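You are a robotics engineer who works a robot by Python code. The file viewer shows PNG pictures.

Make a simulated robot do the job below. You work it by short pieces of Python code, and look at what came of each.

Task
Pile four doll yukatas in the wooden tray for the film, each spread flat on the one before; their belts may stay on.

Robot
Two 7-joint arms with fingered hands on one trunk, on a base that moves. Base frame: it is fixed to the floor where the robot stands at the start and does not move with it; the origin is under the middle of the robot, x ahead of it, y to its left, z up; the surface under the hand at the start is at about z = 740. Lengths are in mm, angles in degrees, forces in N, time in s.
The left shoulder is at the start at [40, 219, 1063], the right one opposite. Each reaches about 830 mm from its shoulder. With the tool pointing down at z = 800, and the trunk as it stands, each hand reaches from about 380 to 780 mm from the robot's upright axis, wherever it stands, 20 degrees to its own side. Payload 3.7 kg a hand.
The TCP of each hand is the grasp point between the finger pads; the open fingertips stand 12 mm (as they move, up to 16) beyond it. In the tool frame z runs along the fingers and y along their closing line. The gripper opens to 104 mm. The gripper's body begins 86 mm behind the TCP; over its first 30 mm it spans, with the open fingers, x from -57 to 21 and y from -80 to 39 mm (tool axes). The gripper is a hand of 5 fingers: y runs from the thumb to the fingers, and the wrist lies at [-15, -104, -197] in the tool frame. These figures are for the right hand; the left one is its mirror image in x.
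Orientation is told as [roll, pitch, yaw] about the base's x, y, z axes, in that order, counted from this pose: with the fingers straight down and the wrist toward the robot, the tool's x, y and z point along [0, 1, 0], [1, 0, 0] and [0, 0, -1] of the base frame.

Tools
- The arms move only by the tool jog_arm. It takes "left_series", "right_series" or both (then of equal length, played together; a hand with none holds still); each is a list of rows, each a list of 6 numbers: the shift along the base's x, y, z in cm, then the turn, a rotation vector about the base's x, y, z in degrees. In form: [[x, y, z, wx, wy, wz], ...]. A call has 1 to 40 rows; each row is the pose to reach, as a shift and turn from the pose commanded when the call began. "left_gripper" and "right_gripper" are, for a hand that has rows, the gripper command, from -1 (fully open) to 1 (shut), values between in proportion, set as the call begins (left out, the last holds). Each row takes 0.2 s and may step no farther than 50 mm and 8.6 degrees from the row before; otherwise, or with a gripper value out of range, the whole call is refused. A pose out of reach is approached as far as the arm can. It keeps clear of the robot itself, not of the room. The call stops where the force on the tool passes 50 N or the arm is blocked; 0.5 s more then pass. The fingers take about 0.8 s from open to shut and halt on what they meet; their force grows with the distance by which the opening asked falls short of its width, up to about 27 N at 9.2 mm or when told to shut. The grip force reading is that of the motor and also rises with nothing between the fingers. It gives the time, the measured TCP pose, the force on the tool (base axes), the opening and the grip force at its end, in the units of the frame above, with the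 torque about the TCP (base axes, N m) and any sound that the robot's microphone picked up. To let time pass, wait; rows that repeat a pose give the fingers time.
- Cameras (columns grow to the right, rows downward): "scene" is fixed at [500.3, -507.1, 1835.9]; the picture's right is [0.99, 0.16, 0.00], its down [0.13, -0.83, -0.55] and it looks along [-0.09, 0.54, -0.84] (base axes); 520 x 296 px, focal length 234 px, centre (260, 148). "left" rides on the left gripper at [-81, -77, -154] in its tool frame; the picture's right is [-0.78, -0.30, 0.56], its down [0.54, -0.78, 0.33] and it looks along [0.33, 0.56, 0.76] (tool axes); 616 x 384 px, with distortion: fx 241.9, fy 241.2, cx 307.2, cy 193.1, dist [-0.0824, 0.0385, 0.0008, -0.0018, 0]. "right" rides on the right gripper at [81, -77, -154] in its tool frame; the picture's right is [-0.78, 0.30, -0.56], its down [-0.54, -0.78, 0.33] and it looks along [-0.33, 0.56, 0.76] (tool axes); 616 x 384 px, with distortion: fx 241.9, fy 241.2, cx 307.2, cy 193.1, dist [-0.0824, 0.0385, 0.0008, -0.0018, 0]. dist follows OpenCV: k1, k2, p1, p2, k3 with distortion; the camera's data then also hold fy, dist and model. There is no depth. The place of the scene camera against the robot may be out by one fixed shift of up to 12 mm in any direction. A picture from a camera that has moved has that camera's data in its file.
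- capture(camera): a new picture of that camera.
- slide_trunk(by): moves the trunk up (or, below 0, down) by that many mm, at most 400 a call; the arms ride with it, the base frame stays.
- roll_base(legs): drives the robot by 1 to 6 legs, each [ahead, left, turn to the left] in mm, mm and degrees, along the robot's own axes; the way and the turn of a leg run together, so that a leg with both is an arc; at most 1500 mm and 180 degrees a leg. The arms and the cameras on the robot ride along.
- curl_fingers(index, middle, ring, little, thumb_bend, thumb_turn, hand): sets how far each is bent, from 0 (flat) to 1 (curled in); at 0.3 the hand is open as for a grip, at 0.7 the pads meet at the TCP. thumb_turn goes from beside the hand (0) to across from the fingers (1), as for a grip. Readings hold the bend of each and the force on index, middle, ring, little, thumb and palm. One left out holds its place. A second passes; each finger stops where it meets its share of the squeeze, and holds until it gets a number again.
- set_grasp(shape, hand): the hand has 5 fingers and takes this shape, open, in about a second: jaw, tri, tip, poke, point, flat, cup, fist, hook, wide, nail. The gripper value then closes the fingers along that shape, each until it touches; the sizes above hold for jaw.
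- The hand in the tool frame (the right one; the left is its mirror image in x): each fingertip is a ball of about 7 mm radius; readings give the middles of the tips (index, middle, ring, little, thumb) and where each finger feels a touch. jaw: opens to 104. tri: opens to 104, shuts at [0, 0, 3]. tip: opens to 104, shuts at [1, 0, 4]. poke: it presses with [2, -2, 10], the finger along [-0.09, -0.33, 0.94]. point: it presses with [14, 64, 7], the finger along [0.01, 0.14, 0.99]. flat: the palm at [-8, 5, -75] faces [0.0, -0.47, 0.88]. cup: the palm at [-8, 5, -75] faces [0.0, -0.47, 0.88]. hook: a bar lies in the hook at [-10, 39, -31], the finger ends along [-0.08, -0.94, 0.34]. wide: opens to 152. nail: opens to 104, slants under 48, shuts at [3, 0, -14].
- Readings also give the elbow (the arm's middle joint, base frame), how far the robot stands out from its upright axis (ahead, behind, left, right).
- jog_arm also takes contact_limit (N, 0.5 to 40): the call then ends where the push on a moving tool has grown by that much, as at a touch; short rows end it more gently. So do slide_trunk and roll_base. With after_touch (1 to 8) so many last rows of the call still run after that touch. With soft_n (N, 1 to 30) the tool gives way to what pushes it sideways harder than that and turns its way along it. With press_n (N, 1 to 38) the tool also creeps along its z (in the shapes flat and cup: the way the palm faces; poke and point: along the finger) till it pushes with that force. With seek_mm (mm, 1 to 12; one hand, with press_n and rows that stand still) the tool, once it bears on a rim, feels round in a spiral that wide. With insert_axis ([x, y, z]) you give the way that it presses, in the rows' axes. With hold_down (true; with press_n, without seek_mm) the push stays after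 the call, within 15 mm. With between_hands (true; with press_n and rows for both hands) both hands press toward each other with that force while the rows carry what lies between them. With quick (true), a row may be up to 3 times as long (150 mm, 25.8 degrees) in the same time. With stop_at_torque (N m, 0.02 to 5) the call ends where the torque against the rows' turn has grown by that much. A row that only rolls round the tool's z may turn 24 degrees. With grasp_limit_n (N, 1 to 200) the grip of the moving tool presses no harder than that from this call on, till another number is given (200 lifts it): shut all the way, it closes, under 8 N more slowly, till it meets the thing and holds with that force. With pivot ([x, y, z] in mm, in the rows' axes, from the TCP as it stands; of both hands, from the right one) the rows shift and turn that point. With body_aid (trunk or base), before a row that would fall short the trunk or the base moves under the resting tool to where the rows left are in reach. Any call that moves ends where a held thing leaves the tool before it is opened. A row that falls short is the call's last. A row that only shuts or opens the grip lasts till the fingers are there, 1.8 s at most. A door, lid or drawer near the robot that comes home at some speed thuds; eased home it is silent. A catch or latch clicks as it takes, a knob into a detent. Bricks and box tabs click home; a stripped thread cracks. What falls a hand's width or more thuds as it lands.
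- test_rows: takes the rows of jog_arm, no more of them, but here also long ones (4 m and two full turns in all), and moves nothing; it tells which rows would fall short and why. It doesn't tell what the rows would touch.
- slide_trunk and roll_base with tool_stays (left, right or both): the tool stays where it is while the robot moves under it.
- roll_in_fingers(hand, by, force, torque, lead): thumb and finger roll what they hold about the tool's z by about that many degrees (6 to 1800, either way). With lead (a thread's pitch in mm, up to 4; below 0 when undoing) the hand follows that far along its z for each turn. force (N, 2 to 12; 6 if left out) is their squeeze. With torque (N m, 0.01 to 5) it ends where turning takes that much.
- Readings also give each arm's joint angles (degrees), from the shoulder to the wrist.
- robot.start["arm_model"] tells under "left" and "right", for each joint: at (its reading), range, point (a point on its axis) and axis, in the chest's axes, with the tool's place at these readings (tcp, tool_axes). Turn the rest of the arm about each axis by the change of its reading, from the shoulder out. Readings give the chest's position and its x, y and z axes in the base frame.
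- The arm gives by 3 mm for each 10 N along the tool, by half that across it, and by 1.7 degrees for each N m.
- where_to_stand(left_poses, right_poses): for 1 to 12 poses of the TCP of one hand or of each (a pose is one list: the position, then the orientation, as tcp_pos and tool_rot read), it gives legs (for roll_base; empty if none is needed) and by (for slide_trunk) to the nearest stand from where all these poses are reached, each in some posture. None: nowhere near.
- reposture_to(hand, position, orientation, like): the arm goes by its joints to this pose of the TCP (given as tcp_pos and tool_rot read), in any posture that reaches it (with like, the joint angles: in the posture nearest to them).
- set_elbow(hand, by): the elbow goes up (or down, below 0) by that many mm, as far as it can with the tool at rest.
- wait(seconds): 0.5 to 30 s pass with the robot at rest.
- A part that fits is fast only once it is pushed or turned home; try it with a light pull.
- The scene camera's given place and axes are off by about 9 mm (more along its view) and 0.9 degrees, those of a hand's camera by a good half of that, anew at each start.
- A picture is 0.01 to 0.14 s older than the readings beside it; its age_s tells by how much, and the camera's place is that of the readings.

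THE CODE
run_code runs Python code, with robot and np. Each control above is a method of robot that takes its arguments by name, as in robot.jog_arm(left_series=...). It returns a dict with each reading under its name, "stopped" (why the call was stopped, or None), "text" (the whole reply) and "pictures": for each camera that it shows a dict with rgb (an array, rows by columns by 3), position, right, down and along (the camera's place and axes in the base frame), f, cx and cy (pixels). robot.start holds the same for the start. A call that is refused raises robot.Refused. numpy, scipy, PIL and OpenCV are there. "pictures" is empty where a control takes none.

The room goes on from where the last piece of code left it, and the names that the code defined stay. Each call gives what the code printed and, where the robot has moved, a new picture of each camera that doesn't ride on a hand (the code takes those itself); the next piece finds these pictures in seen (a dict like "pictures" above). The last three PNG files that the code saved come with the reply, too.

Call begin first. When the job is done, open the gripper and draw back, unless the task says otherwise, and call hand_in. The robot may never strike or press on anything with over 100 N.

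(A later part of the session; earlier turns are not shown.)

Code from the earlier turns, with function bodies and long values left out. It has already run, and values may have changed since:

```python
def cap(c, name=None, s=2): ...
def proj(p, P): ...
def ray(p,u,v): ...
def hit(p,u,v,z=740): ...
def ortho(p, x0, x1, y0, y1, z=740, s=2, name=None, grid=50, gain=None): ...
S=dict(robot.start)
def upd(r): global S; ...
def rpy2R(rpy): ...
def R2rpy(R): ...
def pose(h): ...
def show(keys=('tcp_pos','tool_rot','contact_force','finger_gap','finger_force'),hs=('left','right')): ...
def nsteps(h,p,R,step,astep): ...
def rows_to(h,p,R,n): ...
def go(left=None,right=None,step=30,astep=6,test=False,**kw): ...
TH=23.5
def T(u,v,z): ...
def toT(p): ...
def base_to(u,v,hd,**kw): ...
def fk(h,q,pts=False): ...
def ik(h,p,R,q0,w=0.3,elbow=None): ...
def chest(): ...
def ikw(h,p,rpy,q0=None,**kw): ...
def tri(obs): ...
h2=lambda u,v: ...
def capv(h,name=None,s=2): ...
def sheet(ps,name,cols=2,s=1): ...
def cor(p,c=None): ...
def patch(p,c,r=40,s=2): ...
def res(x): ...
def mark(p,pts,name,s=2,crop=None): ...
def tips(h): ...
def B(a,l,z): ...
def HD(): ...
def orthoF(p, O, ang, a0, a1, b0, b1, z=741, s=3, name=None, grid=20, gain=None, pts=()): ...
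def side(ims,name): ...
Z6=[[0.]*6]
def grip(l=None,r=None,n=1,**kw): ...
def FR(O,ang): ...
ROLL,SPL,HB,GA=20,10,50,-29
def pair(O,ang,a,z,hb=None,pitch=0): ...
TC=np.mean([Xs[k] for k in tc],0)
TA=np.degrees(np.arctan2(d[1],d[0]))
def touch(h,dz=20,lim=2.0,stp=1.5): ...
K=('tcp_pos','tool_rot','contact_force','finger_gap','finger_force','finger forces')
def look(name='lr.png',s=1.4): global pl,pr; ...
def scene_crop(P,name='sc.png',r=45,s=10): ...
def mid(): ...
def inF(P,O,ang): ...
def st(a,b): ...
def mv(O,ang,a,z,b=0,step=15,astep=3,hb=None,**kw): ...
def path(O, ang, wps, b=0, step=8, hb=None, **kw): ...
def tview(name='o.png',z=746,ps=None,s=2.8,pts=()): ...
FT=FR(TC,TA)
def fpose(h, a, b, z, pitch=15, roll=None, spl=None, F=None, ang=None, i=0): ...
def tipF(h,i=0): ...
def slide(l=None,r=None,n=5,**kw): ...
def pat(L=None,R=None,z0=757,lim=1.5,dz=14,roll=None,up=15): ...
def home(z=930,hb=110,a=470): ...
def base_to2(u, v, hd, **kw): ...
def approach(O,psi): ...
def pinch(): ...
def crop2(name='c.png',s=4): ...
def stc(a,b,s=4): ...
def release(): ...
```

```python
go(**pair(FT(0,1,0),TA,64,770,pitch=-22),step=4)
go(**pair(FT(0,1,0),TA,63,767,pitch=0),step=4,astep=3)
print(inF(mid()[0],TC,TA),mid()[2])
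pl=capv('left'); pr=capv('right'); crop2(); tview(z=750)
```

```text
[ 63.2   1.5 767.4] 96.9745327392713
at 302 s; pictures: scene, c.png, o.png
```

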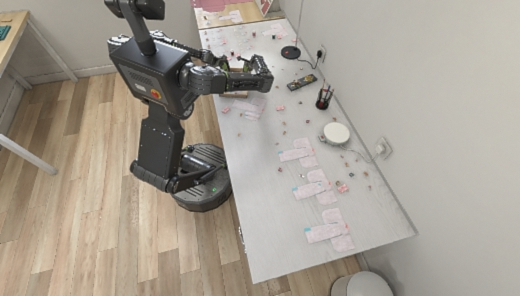

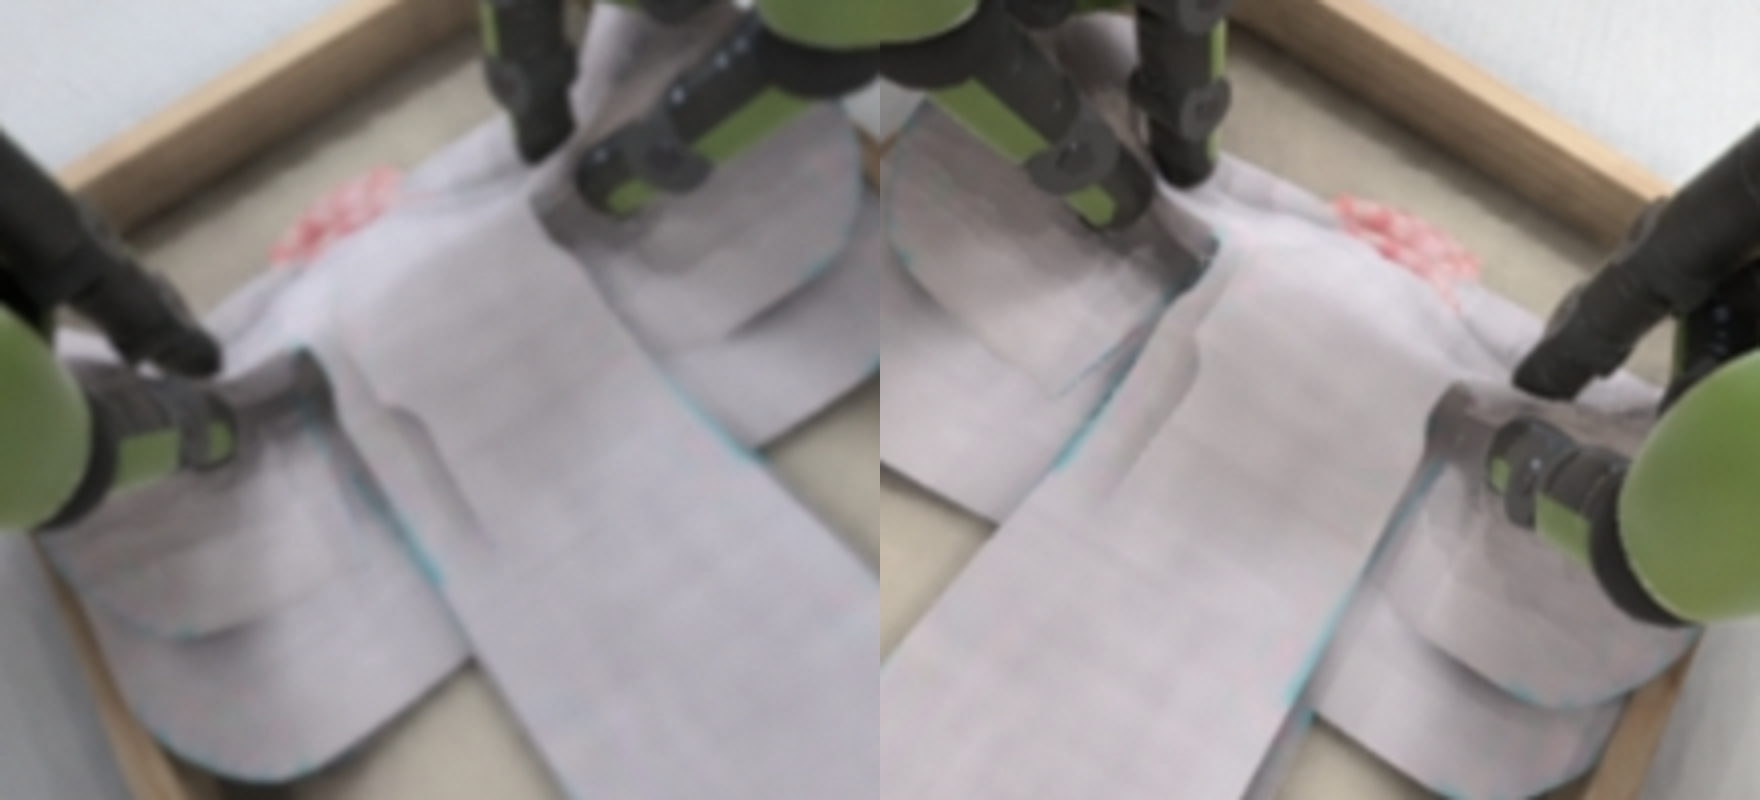

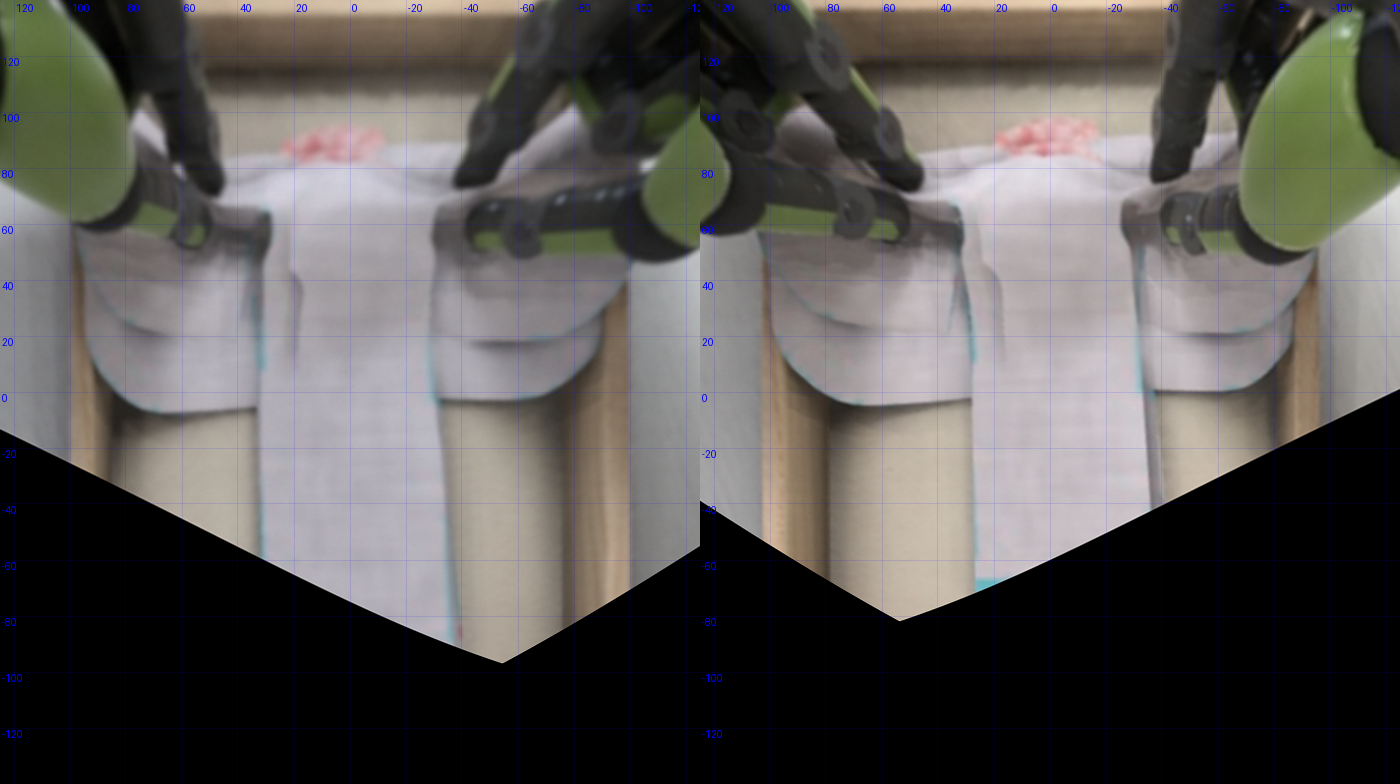

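```python
slide((-1,-1.5,-3),(-1,-1.5,-3),n=2)
def release(lim=2):
    touch('left',dz=14,lim=lim,stp=1); touch('right',dz=14,lim=lim,stp=1)
    upd(robot.jog_arm(left_series=Z6*3,right_series=Z6*3,left_gripper=0.7,right_gripper=0.7))
    upd(robot.jog_arm(left_series=Z6*3,right_series=Z6*3,left_gripper=0.4,right_gripper=0.4)); show(K)
release()
look('lr0.png')
slide((0,0,28),(0,0,28),n=5)
mv(TC,TA,40,850,hb=75,step=20,astep=5)
look(); tview(z=750)
```

```text
[ 69.3  44.3 753.7] [ 71.1 -46.  753.5] [0.9, 0.4, 0.2] [0.0, 0.1, 0.1] None
left stopped in row 6 (left hand): the force on the tool changed by as much as was asked; the commanded pose now lies on the row's line, as far along as the tool got [91.3, 713.4, 761.6] [0.0, 0.8, 1.6] [0.0, 0.1, 0.0, 0.1, 0.0, 0.0] tipz [757.5 757.5]
right stopped in row 8 (right hand): the force on the tool changed by as much as was asked; the commanded pose now lies on the row's line, as far along as the tool got [189.3, 720.6, 759.4] [-0.1, -0.3, 2.5] [0.0, 0.0, 0.1, 0.0, 0.0, 0.1] tipz [755.6 756.6]
t 310.3 stopped None base [-75.5, 210.8, 73.4]
  left {'tcp_pos': [90.5, 711.8, 761.9], 'tool_rot': [-20.2, -0.4, 85.0], 'contact_force': [0.1, 0.0, -0.4], 'finger_gap': 32.2, 'finger_force': 0.0, 'finger forces': [0.0, 0.1, 0.0, 0.0, 0.0, 0.0]}
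  right {'tcp_pos': [191.0, 719.6, 759.8], 'tool_rot': [20.0, -0.1, 104.9], 'contact_force': [1.4, -1.0, 3.5], 'finger_gap': 30.4, 'finger_force': 0.2, 'finger forces': [0.0, 0.0, 0.0, 0.1, 0.0, 0.1]}
[ 83.   44.3 778.6] [ 84.4 -44.4 776.7] [-0.9, 0.7, -0.2] [-0.2, 0.6, 0.6] None
at 313 s; pictures: scene, lr0.png, lr.png, o.png
```

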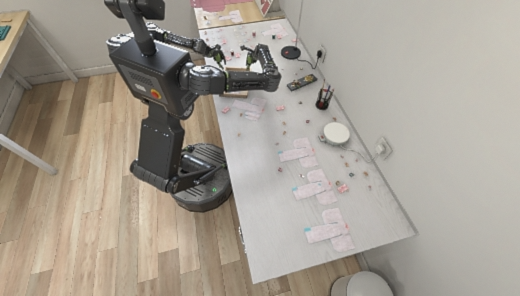

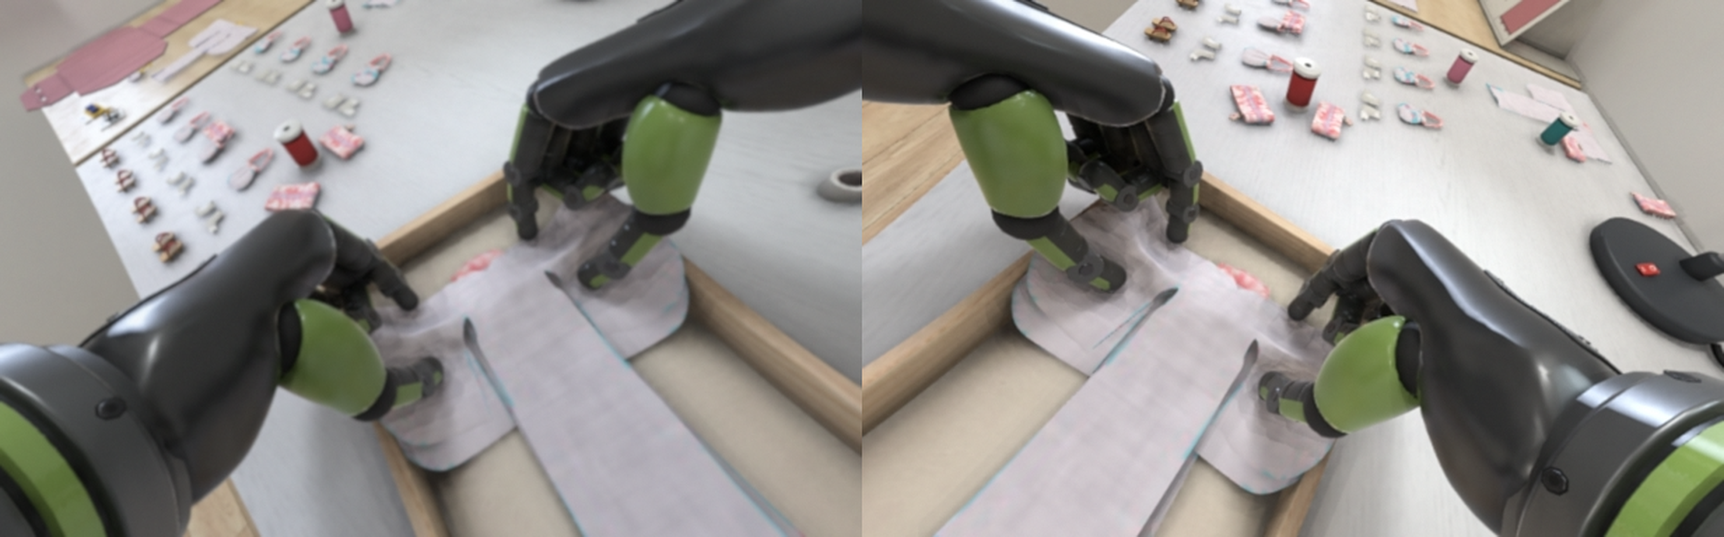

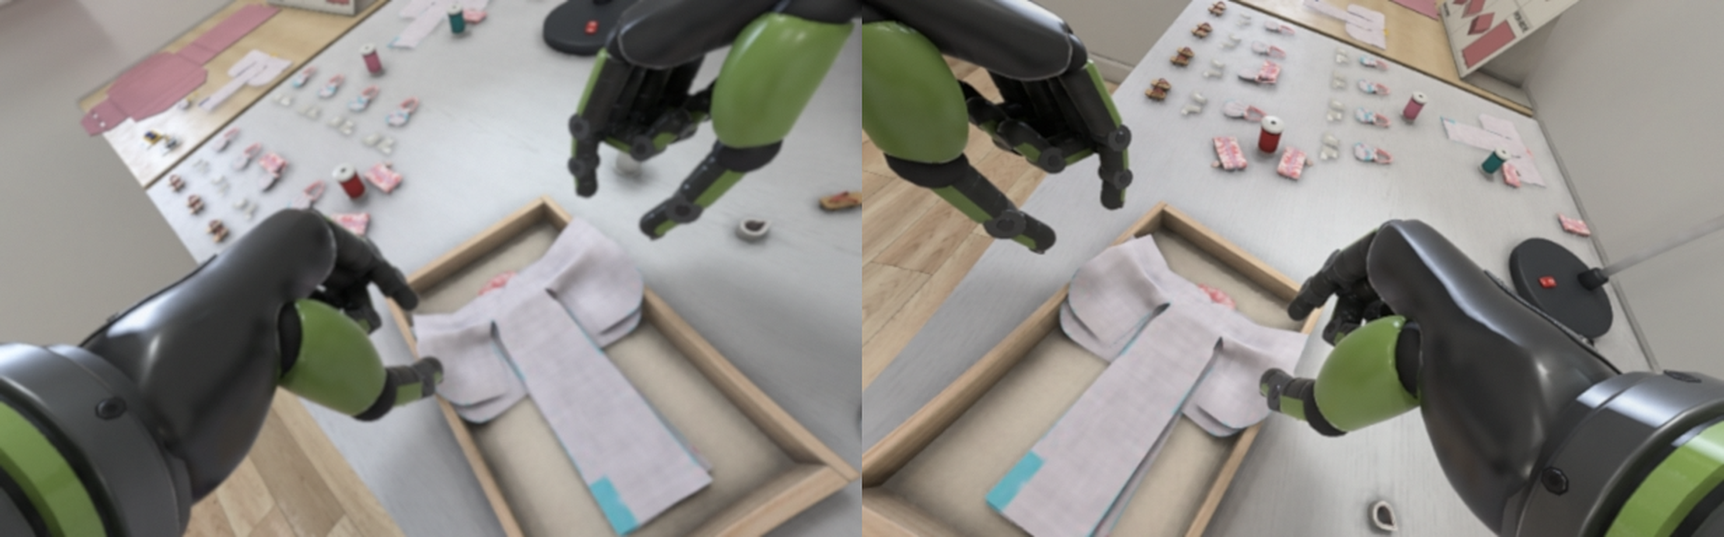

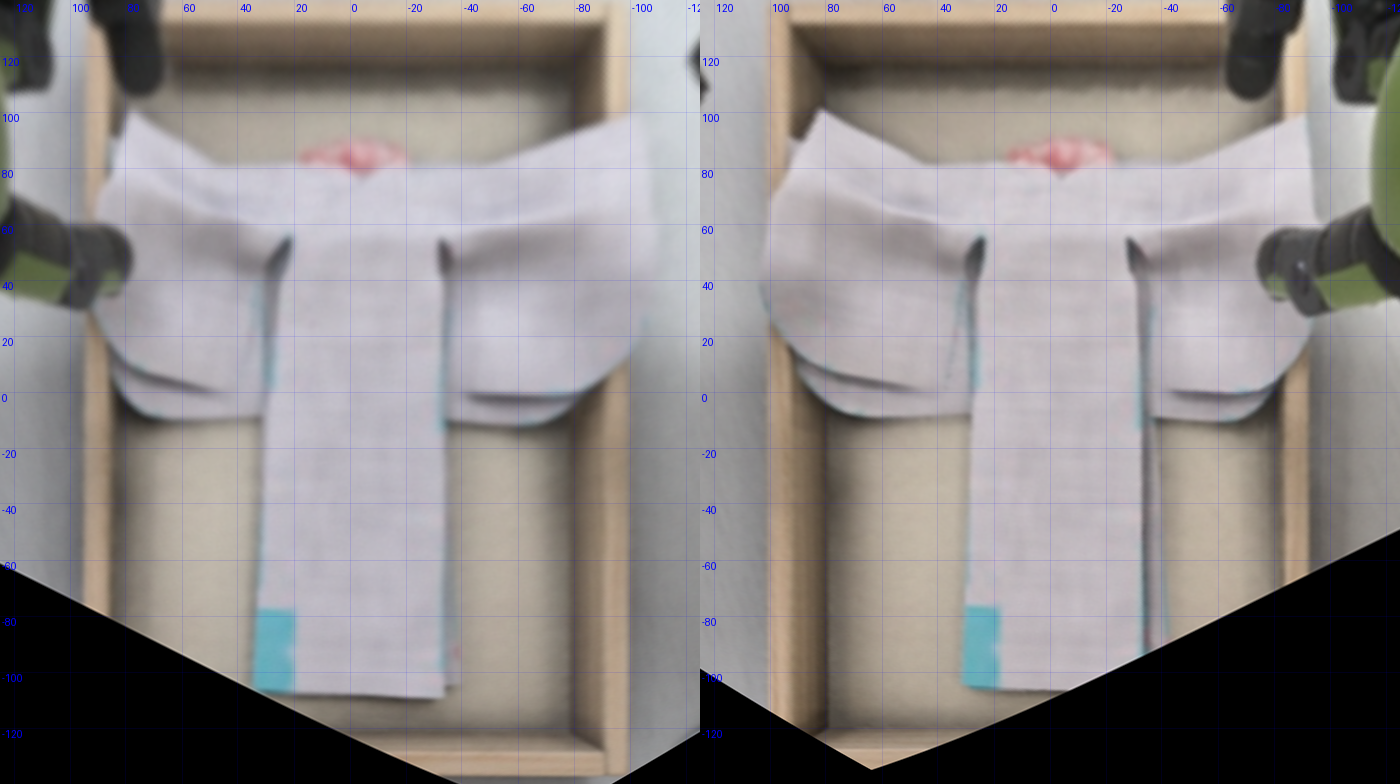

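```python
def smooth(L1,R1,L2,R2,zs=0):
    go(left=fpose('left',*L1,790),right=fpose('right',*R1,790),step=20,astep=5)
    go(left=fpose('left',*L1,768+zs),right=fpose('right',*R1,768+zs),step=8)
    go(left=fpose('left',*L1,756+zs),right=fpose('right',*R1,756+zs),step=2)
    touch('left',dz=12,lim=2,stp=1); touch('right',dz=12,lim=2,stp=1); print(tipF('left'),tipF('right'))
    slide((0,0,22),(0,0,22),n=4)
    pat(L=L2,R=R2,roll=12,z0=764+zs,dz=20,lim=2)
    mv(TC,TA,40,850,hb=75,step=20,astep=5)
smooth((58,45),(55,-47),(57,61),(54,-63))
pl=capv('left','left.png'); pr=capv('right','right.png'); tview(z=750)
```

```text
!! left err [-3.3  0.3 -0.5] None
left stopped in row 11 (left hand): the force on the tool changed by as much as was asked; the commanded pose now lies on the row's line, as far along as the tool got [93.1, 690.1, 764.3] [0.1, 0.5, 1.3] [0.0, 0.0, 0.1, 0.1, 0.0, 0.0] tipz [754.9 767.7]
right stopped in row 10 (right hand): the force on the tool changed by as much as was asked; the commanded pose now lies on the row's line, as far along as the tool got [196.0, 692.8, 764.3] [-0.6, -0.1, 0.1] [0.1, 0.1, 0.1, 0.0, 0.1, 0.0] tipz [755.9 767.5]
[ 60.   44.5 747.4] [ 54.2 -48.1 748.9]
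[ 60.2  45.6 770.6] [ 53.  -46.8 768.9] [-0.2, 0.0, 0.9] [-0.7, -0.7, -0.3] None
left stopped in row 18 (left hand): the force on the tool changed by as much as was asked; the commanded pose now lies on the row's line, as far along as the tool got [78.6, 685.3, 764.1] [0.6, 0.9, 1.2] [0.0, 0.1, 0.0, 0.0, 0.0, 0.0] tipz [754.1 767.6]
   tip [ 55.3  60.6 747.1]
right stopped in row 20 (right hand): the force on the tool changed by as much as was asked; the commanded pose now lies on the row's line, as far along as the tool got [211.4, 694.2, 763.8] [0.2, 0.9, 0.9] [0.0, 0.0, 0.1, 0.0, 0.0, 0.0] tipz [754.3 767. ]
   tip [ 53.1 -64.3 747.3]
[ 57.6  60.1 762.4] [ 54.1 -62.6 763.3] [-0.4, -1.0, 0.2] [-0.6, 0.2, 0.1] None
at 336 s; pictures: scene, left.png, right.png, o.png
```

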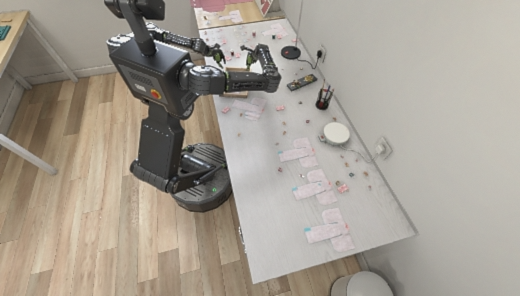

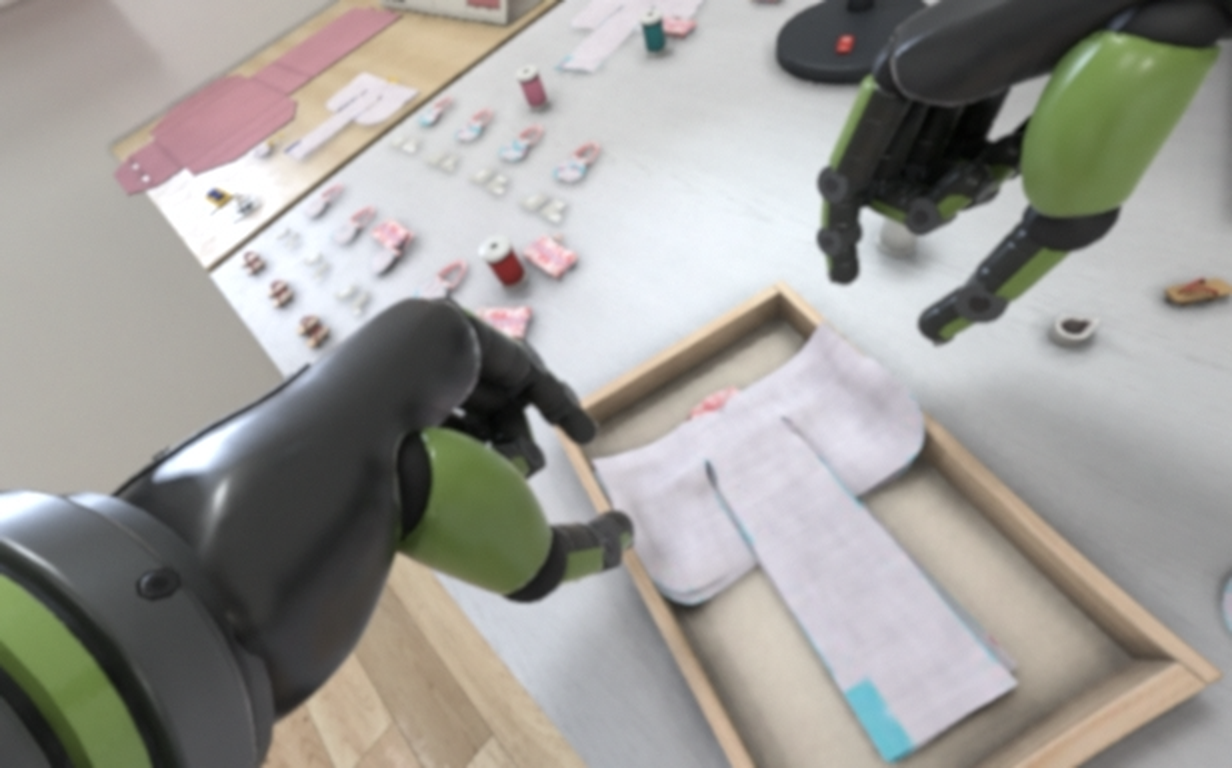

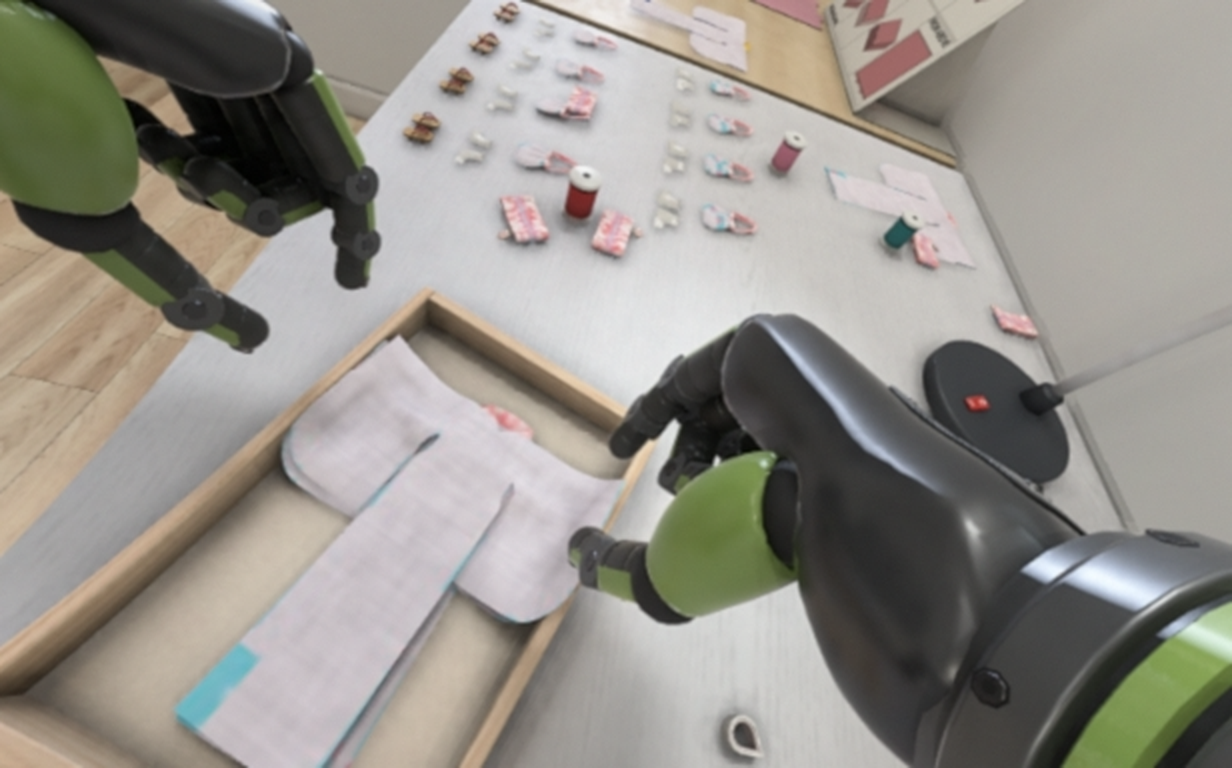

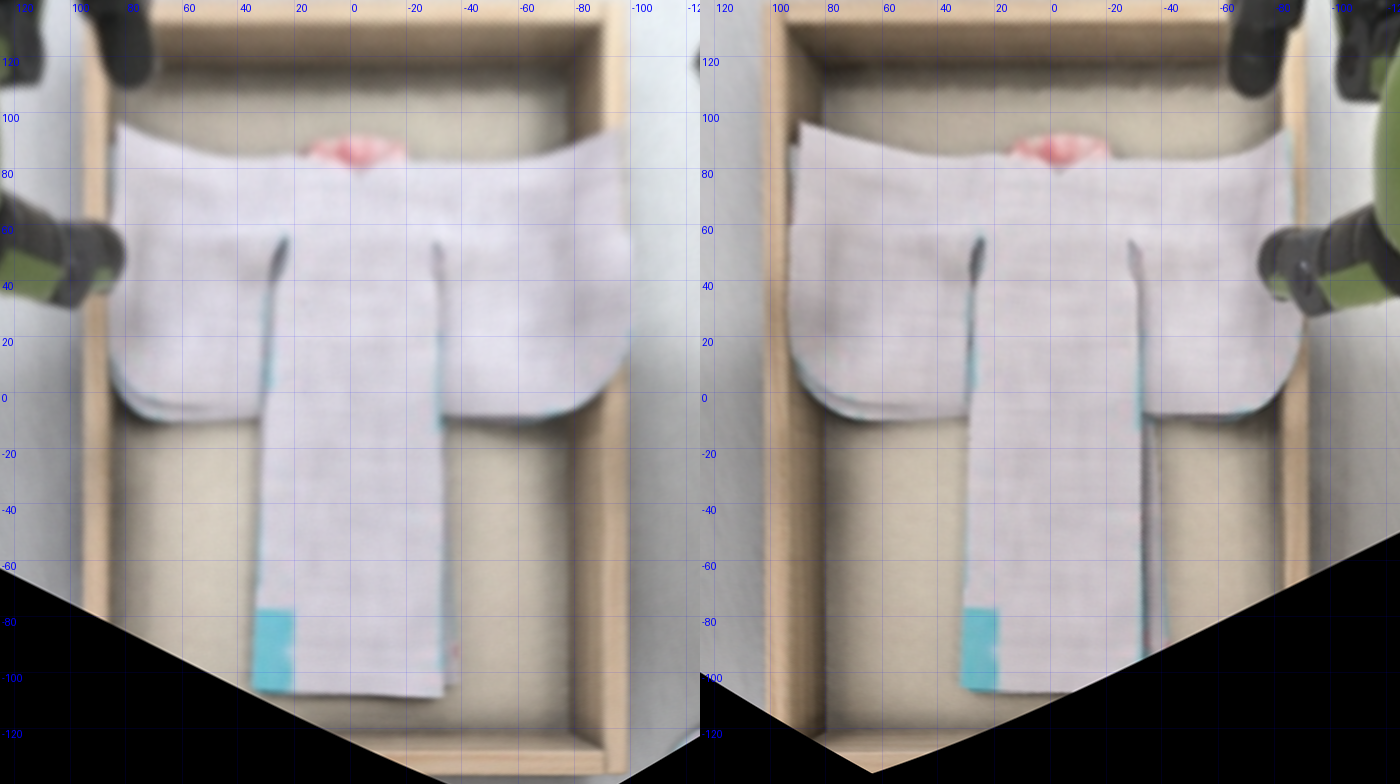

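```python
home(z=940,hb=90)
base_to2(65,25,TH-8)
OD=T(705,-72,0); psiD=TH
go(**pair(OD,psiD,-50,880,hb=85),test=True)
go(**pair(OD,psiD,-50,880,hb=85),step=25,astep=5)
look()
side([orthoF(p,OD,psiD,-220,100,-150,150,s=2.6) for p in (pl,pr)],'o.png')
```

```text
base uv [53.2 21.7] 13.2 None
every row is in reach
left fingertips at the last pose, as now bent (base frame): [[618.0, 277.0, 877.0], [587.0, 296.0, 922.0], [579.0, 313.0, 925.0], [575.0, 326.0, 926.0], [572.0, 267.0, 878.0]]
right fingertips at the last pose, as now bent (base frame): [[682.0, 130.0, 877.0], [673.0, 94.0, 922.0], [681.0, 77.0, 924.0], [687.0, 66.0, 927.0], [643.0, 104.0, 878.0]]
!! right err [-1.   0.8  3.3] None
at 346 s; pictures: scene, lr.png, o.png
```

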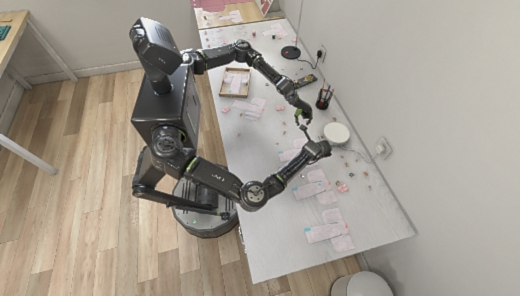

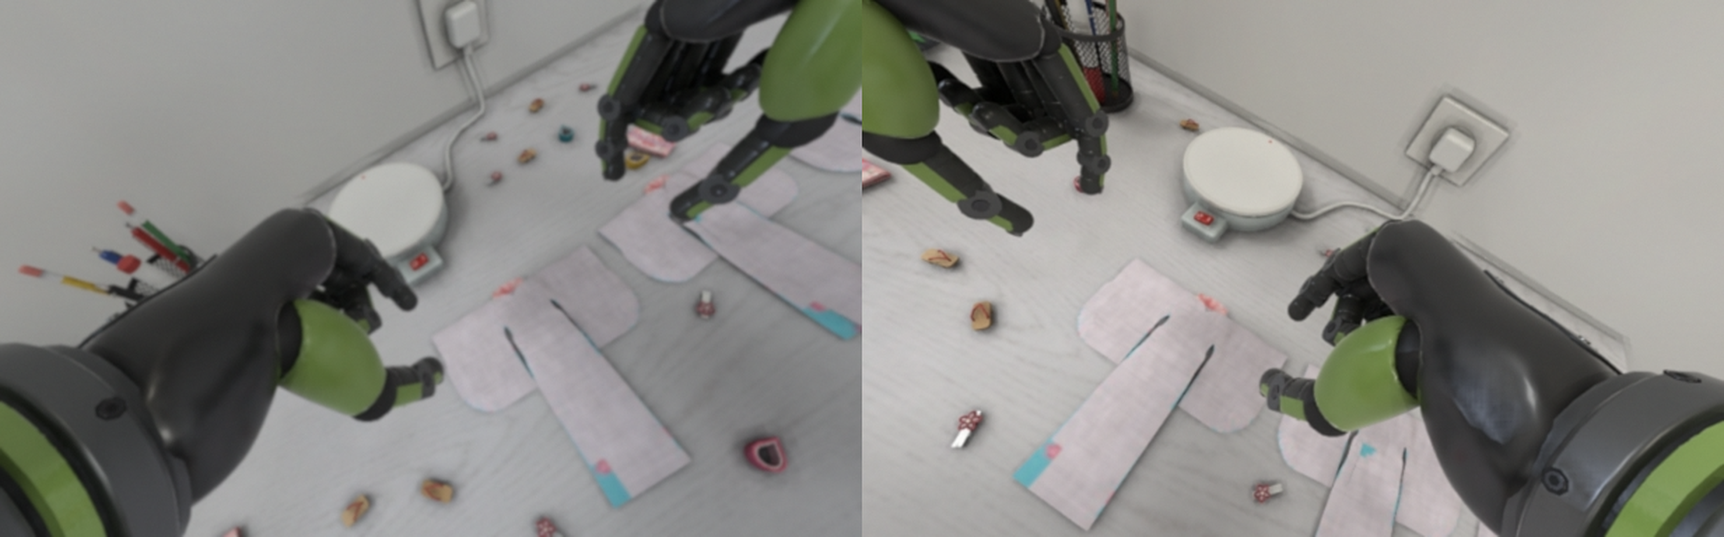

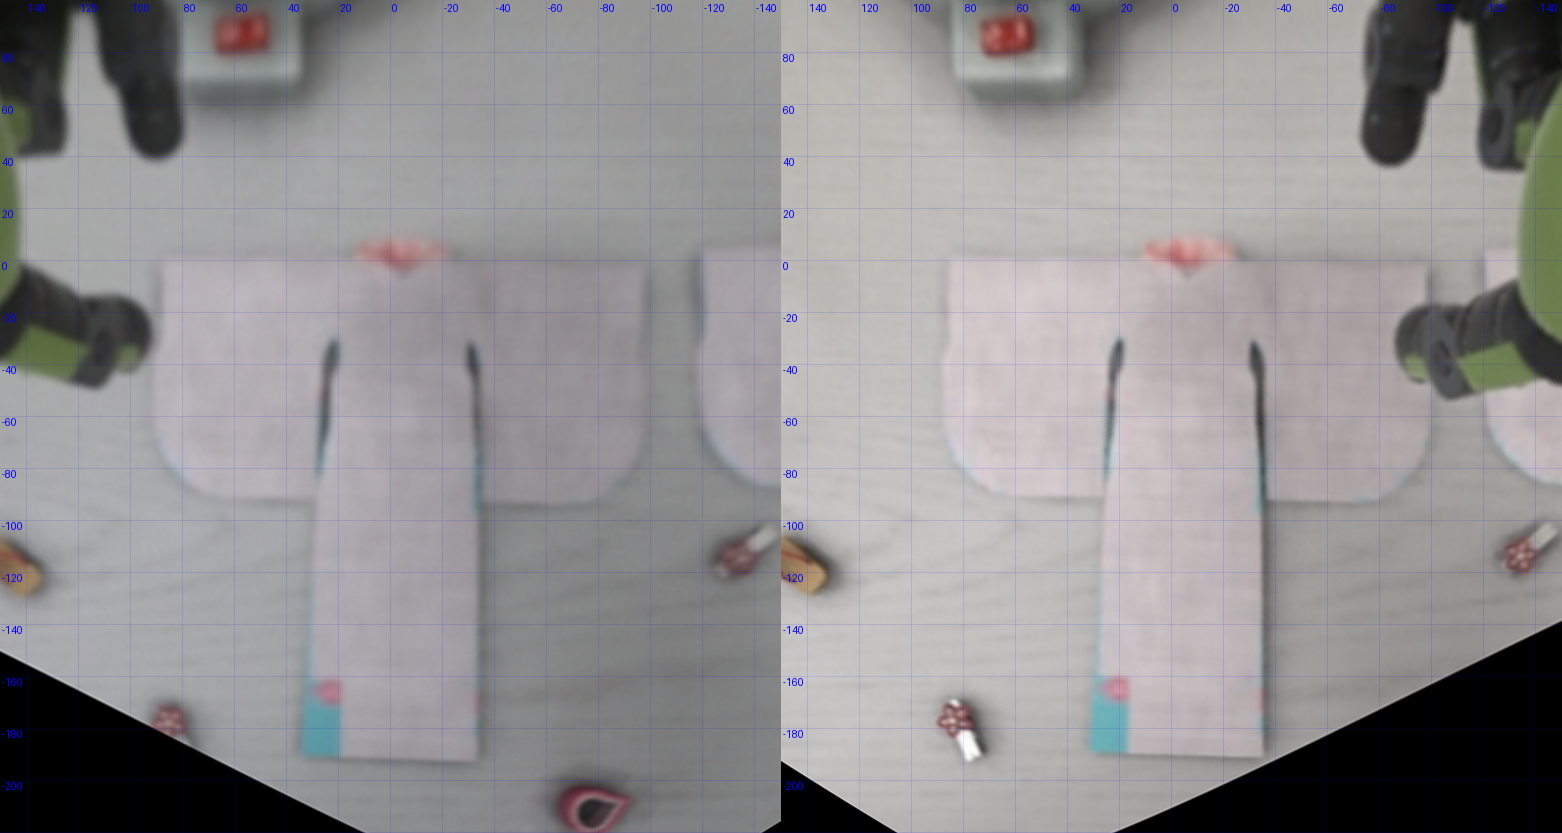

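```python
OD=FR(OD,psiD)(-0.5,-6,0); psiD=TH-1; HB=50
approach(OD,psiD)
pinch()
mD=inF(mid()[0],OD,psiD); print(mD,mid()[2]); HB=mid()[2]/2
look()
go(**pair(FR(OD,psiD)(0,mD[1],0),psiD,GA,795),step=6); show(K)
look('lr2.png')
```

```text
!! right err [ 1.4 -1.7 -2.4] None
left stopped in row 11 (left hand): the force on the tool changed by as much as was asked; the commanded pose now lies on the row's line, as far along as the tool got [633.7, 242.1, 752.5] [0.5, 0.0, -0.3] [0.0, 0.0, 0.0, 0.0, 0.1, 0.1] tipz [750.6 751.7]
right stopped in row 2 (left hand): the held thing left the tool; the commanded pose is now the measured one [670.0, 152.2, 760.4] [-0.3, -0.1, -0.1] [0.0, 0.0, 0.1, 0.0, 0.0, 0.1] tipz [756.5 757.3]
[array([ -5.3,  41.3, 748.7]), array([-51.1,  50.4, 752. ]), array([ -6.2, -44.6, 756.5]), array([-52.7, -53.3, 757.3])]
t 355.0 stopped None base [40.1, 41.2, 13.2]
  left {'tcp_pos': [632.9, 242.9, 753.0], 'tool_rot': [-20.1, 0.3, 12.4], 'contact_force': [-0.9, -0.1, 3.8], 'finger_gap': 31.8, 'finger_force': 0.0, 'finger forces': [0.0, 0.0, 0.0, 0.1, 0.1, 0.0]}
  right {'tcp_pos': [668.3, 155.1, 755.6], 'tool_rot': [20.0, 0.0, 32.4], 'contact_force': [0.5, 0.3, -0.3], 'finger_gap': 31.3, 'finger_force': 0.0, 'finger forces': [0.0, 0.0, 0.0, 0.0, 0.0, 0.0]}
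t 358.1 stopped None base [40.1, 41.2, 13.2]
  left {'tcp_pos': [632.7, 243.0, 753.1], 'tool_rot': [-20.1, 0.2, 12.4], 'contact_force': [-0.6, 0.3, 3.0], 'finger_gap': 0.1, 'finger_force': 7.8, 'finger forces': [0.0, 0.0, 0.0, 0.0, 0.0, 0.0]}
  right {'tcp_pos': [667.6, 156.4, 753.5], 'tool_rot': [20.0, 0.0, 32.4], 'contact_force': [1.4, -0.1, 2.8], 'finger_gap': 0.0, 'finger_force': 7.2, 'finger forces': [0.1, 0.0, 0.0, 0.0, 0.0, 0.0]}
[-28.7   1.4 753.3] 93.36878493372396
!! left err [ 2.2 -1.5 -2.7] None
!! right err [-0.3 -0.5 -3.4] None
t 360.0 stopped None base [40.1, 41.2, 13.2]
  left {'tcp_pos': [634.2, 241.2, 792.3], 'tool_rot': [-20.0, 0.2, 12.5], 'contact_force': [-0.6, 0.6, -0.1], 'finger_gap': 0.1, 'finger_force': 8.1, 'finger forces': [0.0, 0.1, 0.0, 0.1, 0.0, 0.0]}
  right {'tcp_pos': [667.4, 156.0, 791.6], 'tool_rot': [20.0, 0.1, 32.4], 'contact_force': [-0.7, 0.6, -0.4], 'finger_gap': 0.0, 'finger_force': 7.8, 'finger forces': [0.0, 0.0, 0.0, 0.0, 0.1, 0.0]}
at 360 s; pictures: scene, lr.png, lr2.png
```

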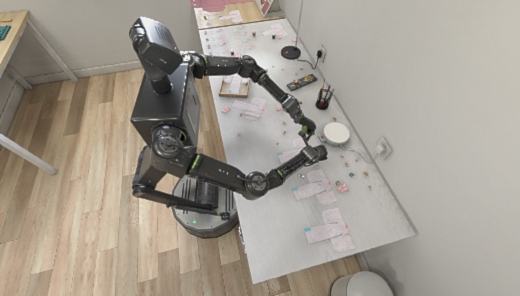

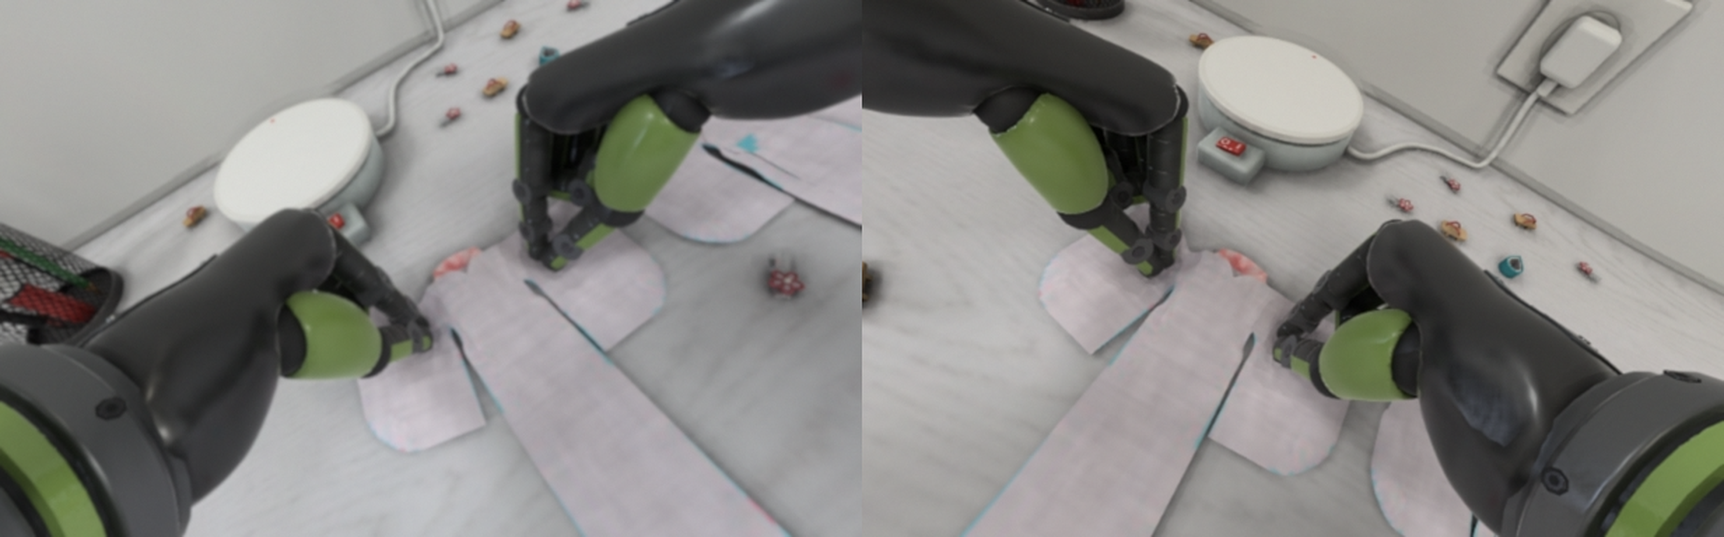

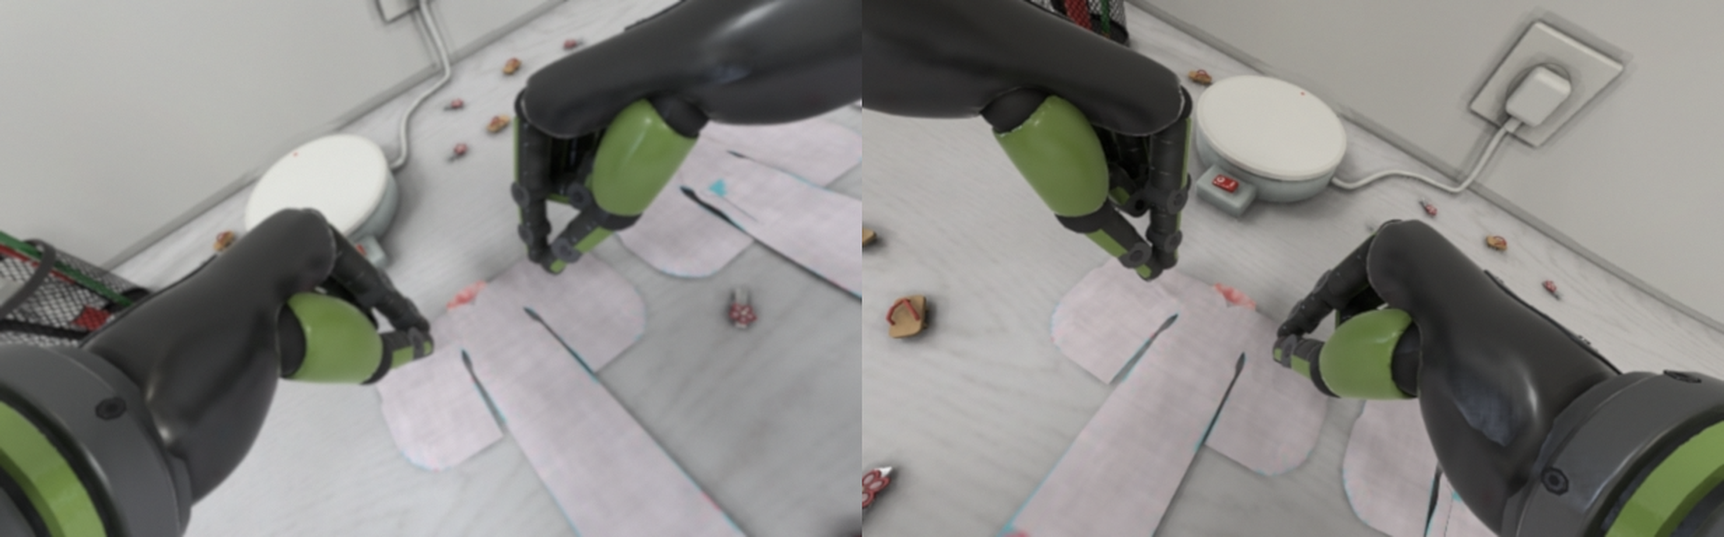

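```python
go(**pair(OD,psiD,-50,870,hb=85),step=20,left_gripper=0.4,right_gripper=0.4)
look()
side([orthoF(p,OD,psiD,-220,100,-150,150,s=2.6) for p in (pl,pr)],'o.png')
print(S['left_fingertips'],S['right_fingertips'],S['left_joint angles'],S['right_joint angles'])
```

```text
[[-0.2, 23.6, 3.5], [9.3, -2.5, -47.0], [25.6, -6.8, -56.2], [35.7, -9.6, -61.1], [-0.7, -24.3, 3.9]] [[0.1, 22.0, 4.0], [-7.9, -3.6, -46.4], [-25.0, -6.6, -56.1], [-35.5, -8.2, -62.0], [-0.3, -24.8, 2.4]] [75.5, 37.2, -89.3, 89.3, 52.9, -46.3, 70.5] [71.6, 29.4, -78.9, 70.3, 77.4, -45.1, 26.3]
at 364 s; pictures: scene, lr.png, o.png
```

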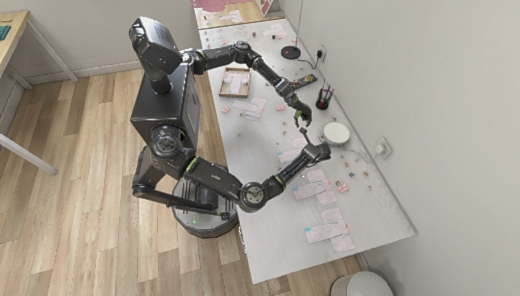

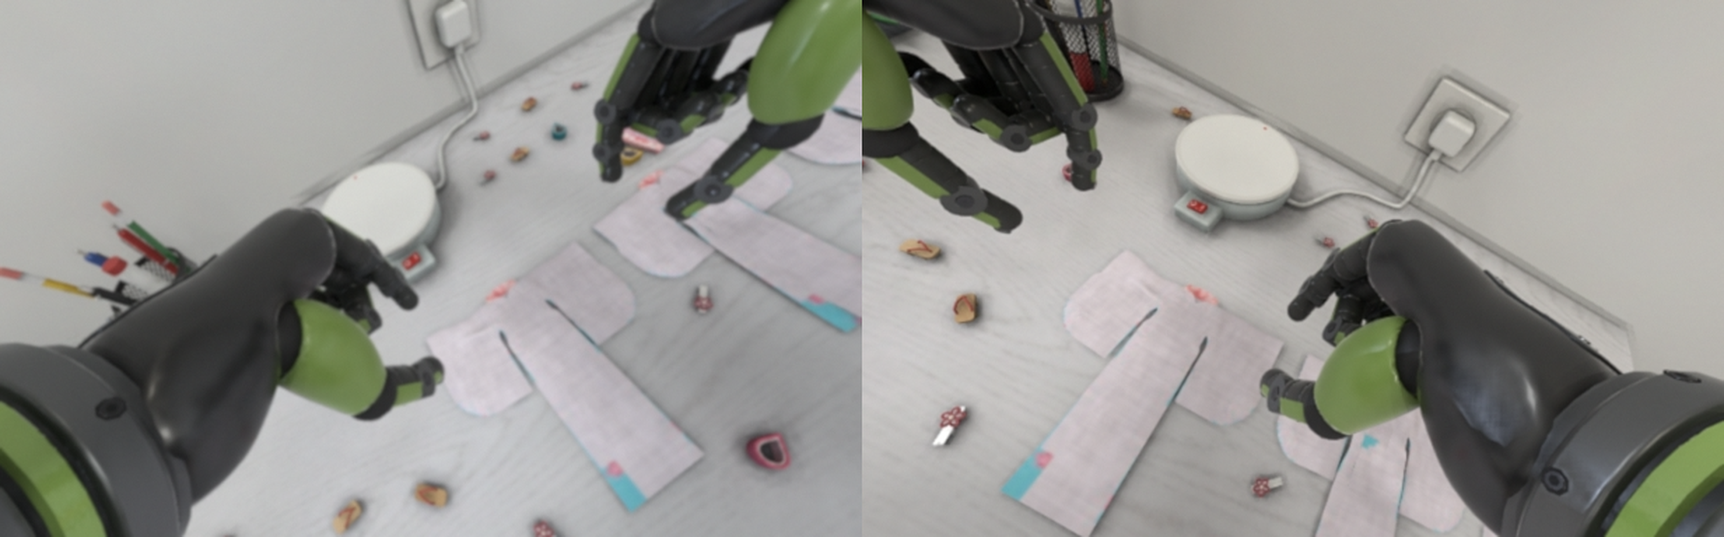

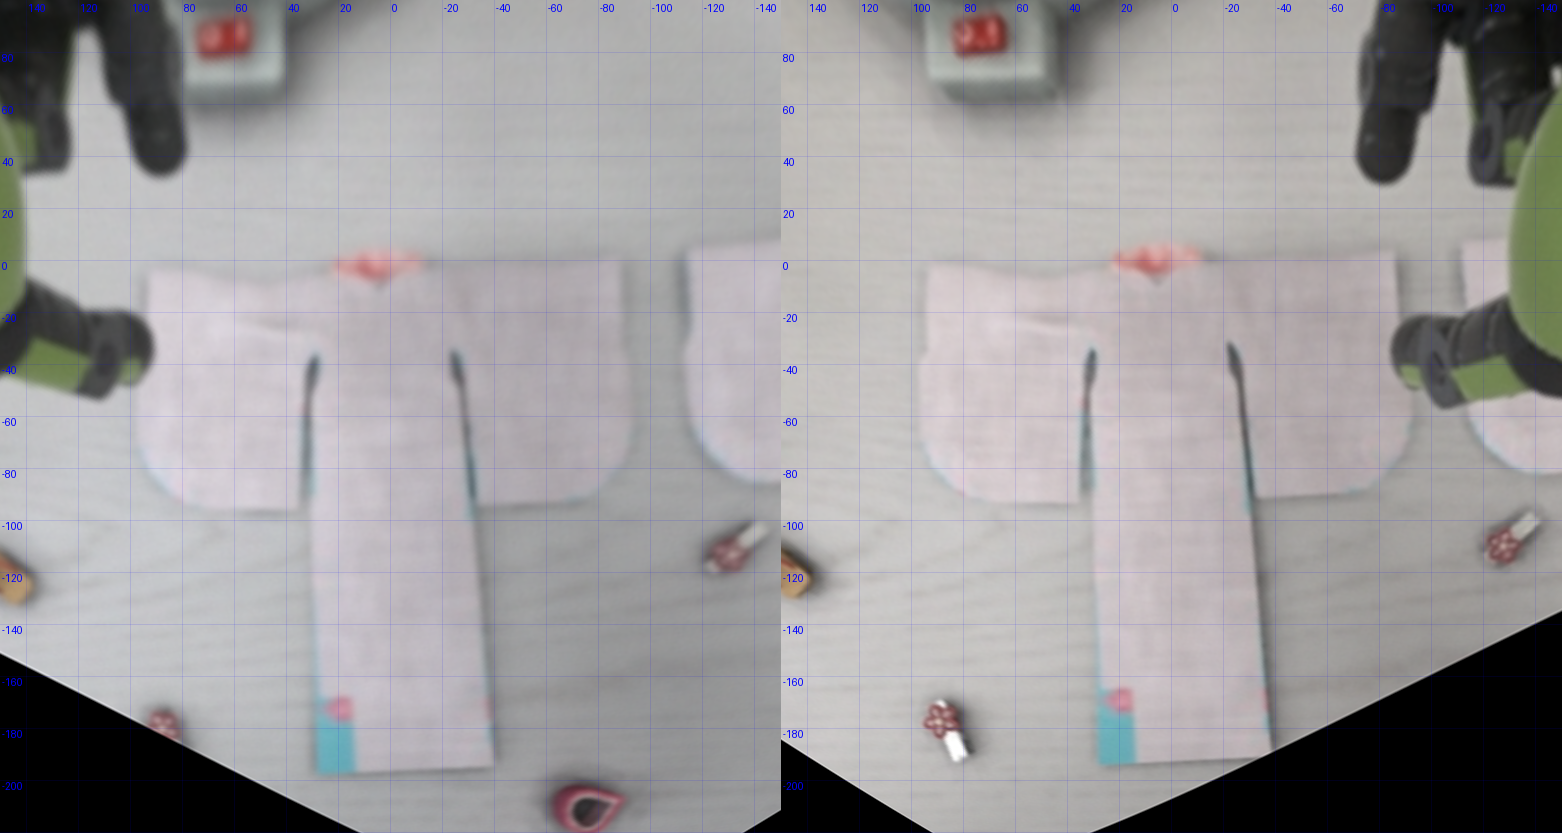

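```python
OD=FR(OD,psiD)(-4,4.5,0); psiD=psiD+2.7; HB=50
approach(OD,psiD)
upd(robot.jog_arm(left_series=Z6*6,right_series=Z6*6,press_n=3)); show(K)
print([inF(tips(h)[i],OD,psiD) for h in ('left','right') for i in (0,4)])
print(S.get('left_touch'),S.get('right_touch'))
pl=capv('left'); pr=capv('right'); crop2()
```

```text
!! left err [0.1 0.2 3. ] None
left stopped in row 10 (left hand): the force on the tool changed by as much as was asked; the commanded pose now lies on the row's line, as far along as the tool got [623.5, 244.9, 753.8] [-0.5, -0.1, 2.2] [0.0, 0.0, 0.0, 0.0, 0.0, 0.1] tipz [750.6 749.9]
right stopped in row 10 (right hand): the force on the tool changed by as much as was asked; the commanded pose now lies on the row's line, as far along as the tool got [667.5, 154.4, 753.3] [0.4, -0.1, 0.5] [0.1, 0.0, 0.0, 0.0, 0.0, 0.0] tipz [751.  751.2]
[array([-14.8,  44.6, 748.7]), array([-46.9,  52.2, 750.9]), array([-14. , -45.6, 751. ]), array([-44. , -52.4, 751.2])]
t 373.1 stopped stopped in row 2 (right hand): the held thing left the tool; the commanded pose is now the measured one base [40.1, 41.2, 13.2]
  left {'tcp_pos': [625.4, 245.1, 752.1], 'tool_rot': [-20.2, -0.1, 15.1], 'contact_force': [0.1, 0.0, 0.0], 'finger_gap': 19.1, 'finger_force': 0.9, 'finger forces': [0.0, 0.1, 0.1, 0.0, 0.1, 0.0]}
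  right {'tcp_pos': [667.8, 154.8, 753.5], 'tool_rot': [20.2, -0.1, 34.9], 'contact_force': [-0.1, 0.0, 0.7], 'finger_gap': 33.0, 'finger_force': 0.0, 'finger forces': [0.1, 0.0, 0.1, 0.1, 0.0, 0.0]}
[array([-14.8,  45. , 748.1]), array([-43.5,  51.3, 750.5]), array([ -5.5, -44.6, 749.8]), array([-51.4, -53.1, 750.2])]
None [None, None, None, None, [-5.2, -9.1, 10.0]]
at 373 s; pictures: scene, c.png
```

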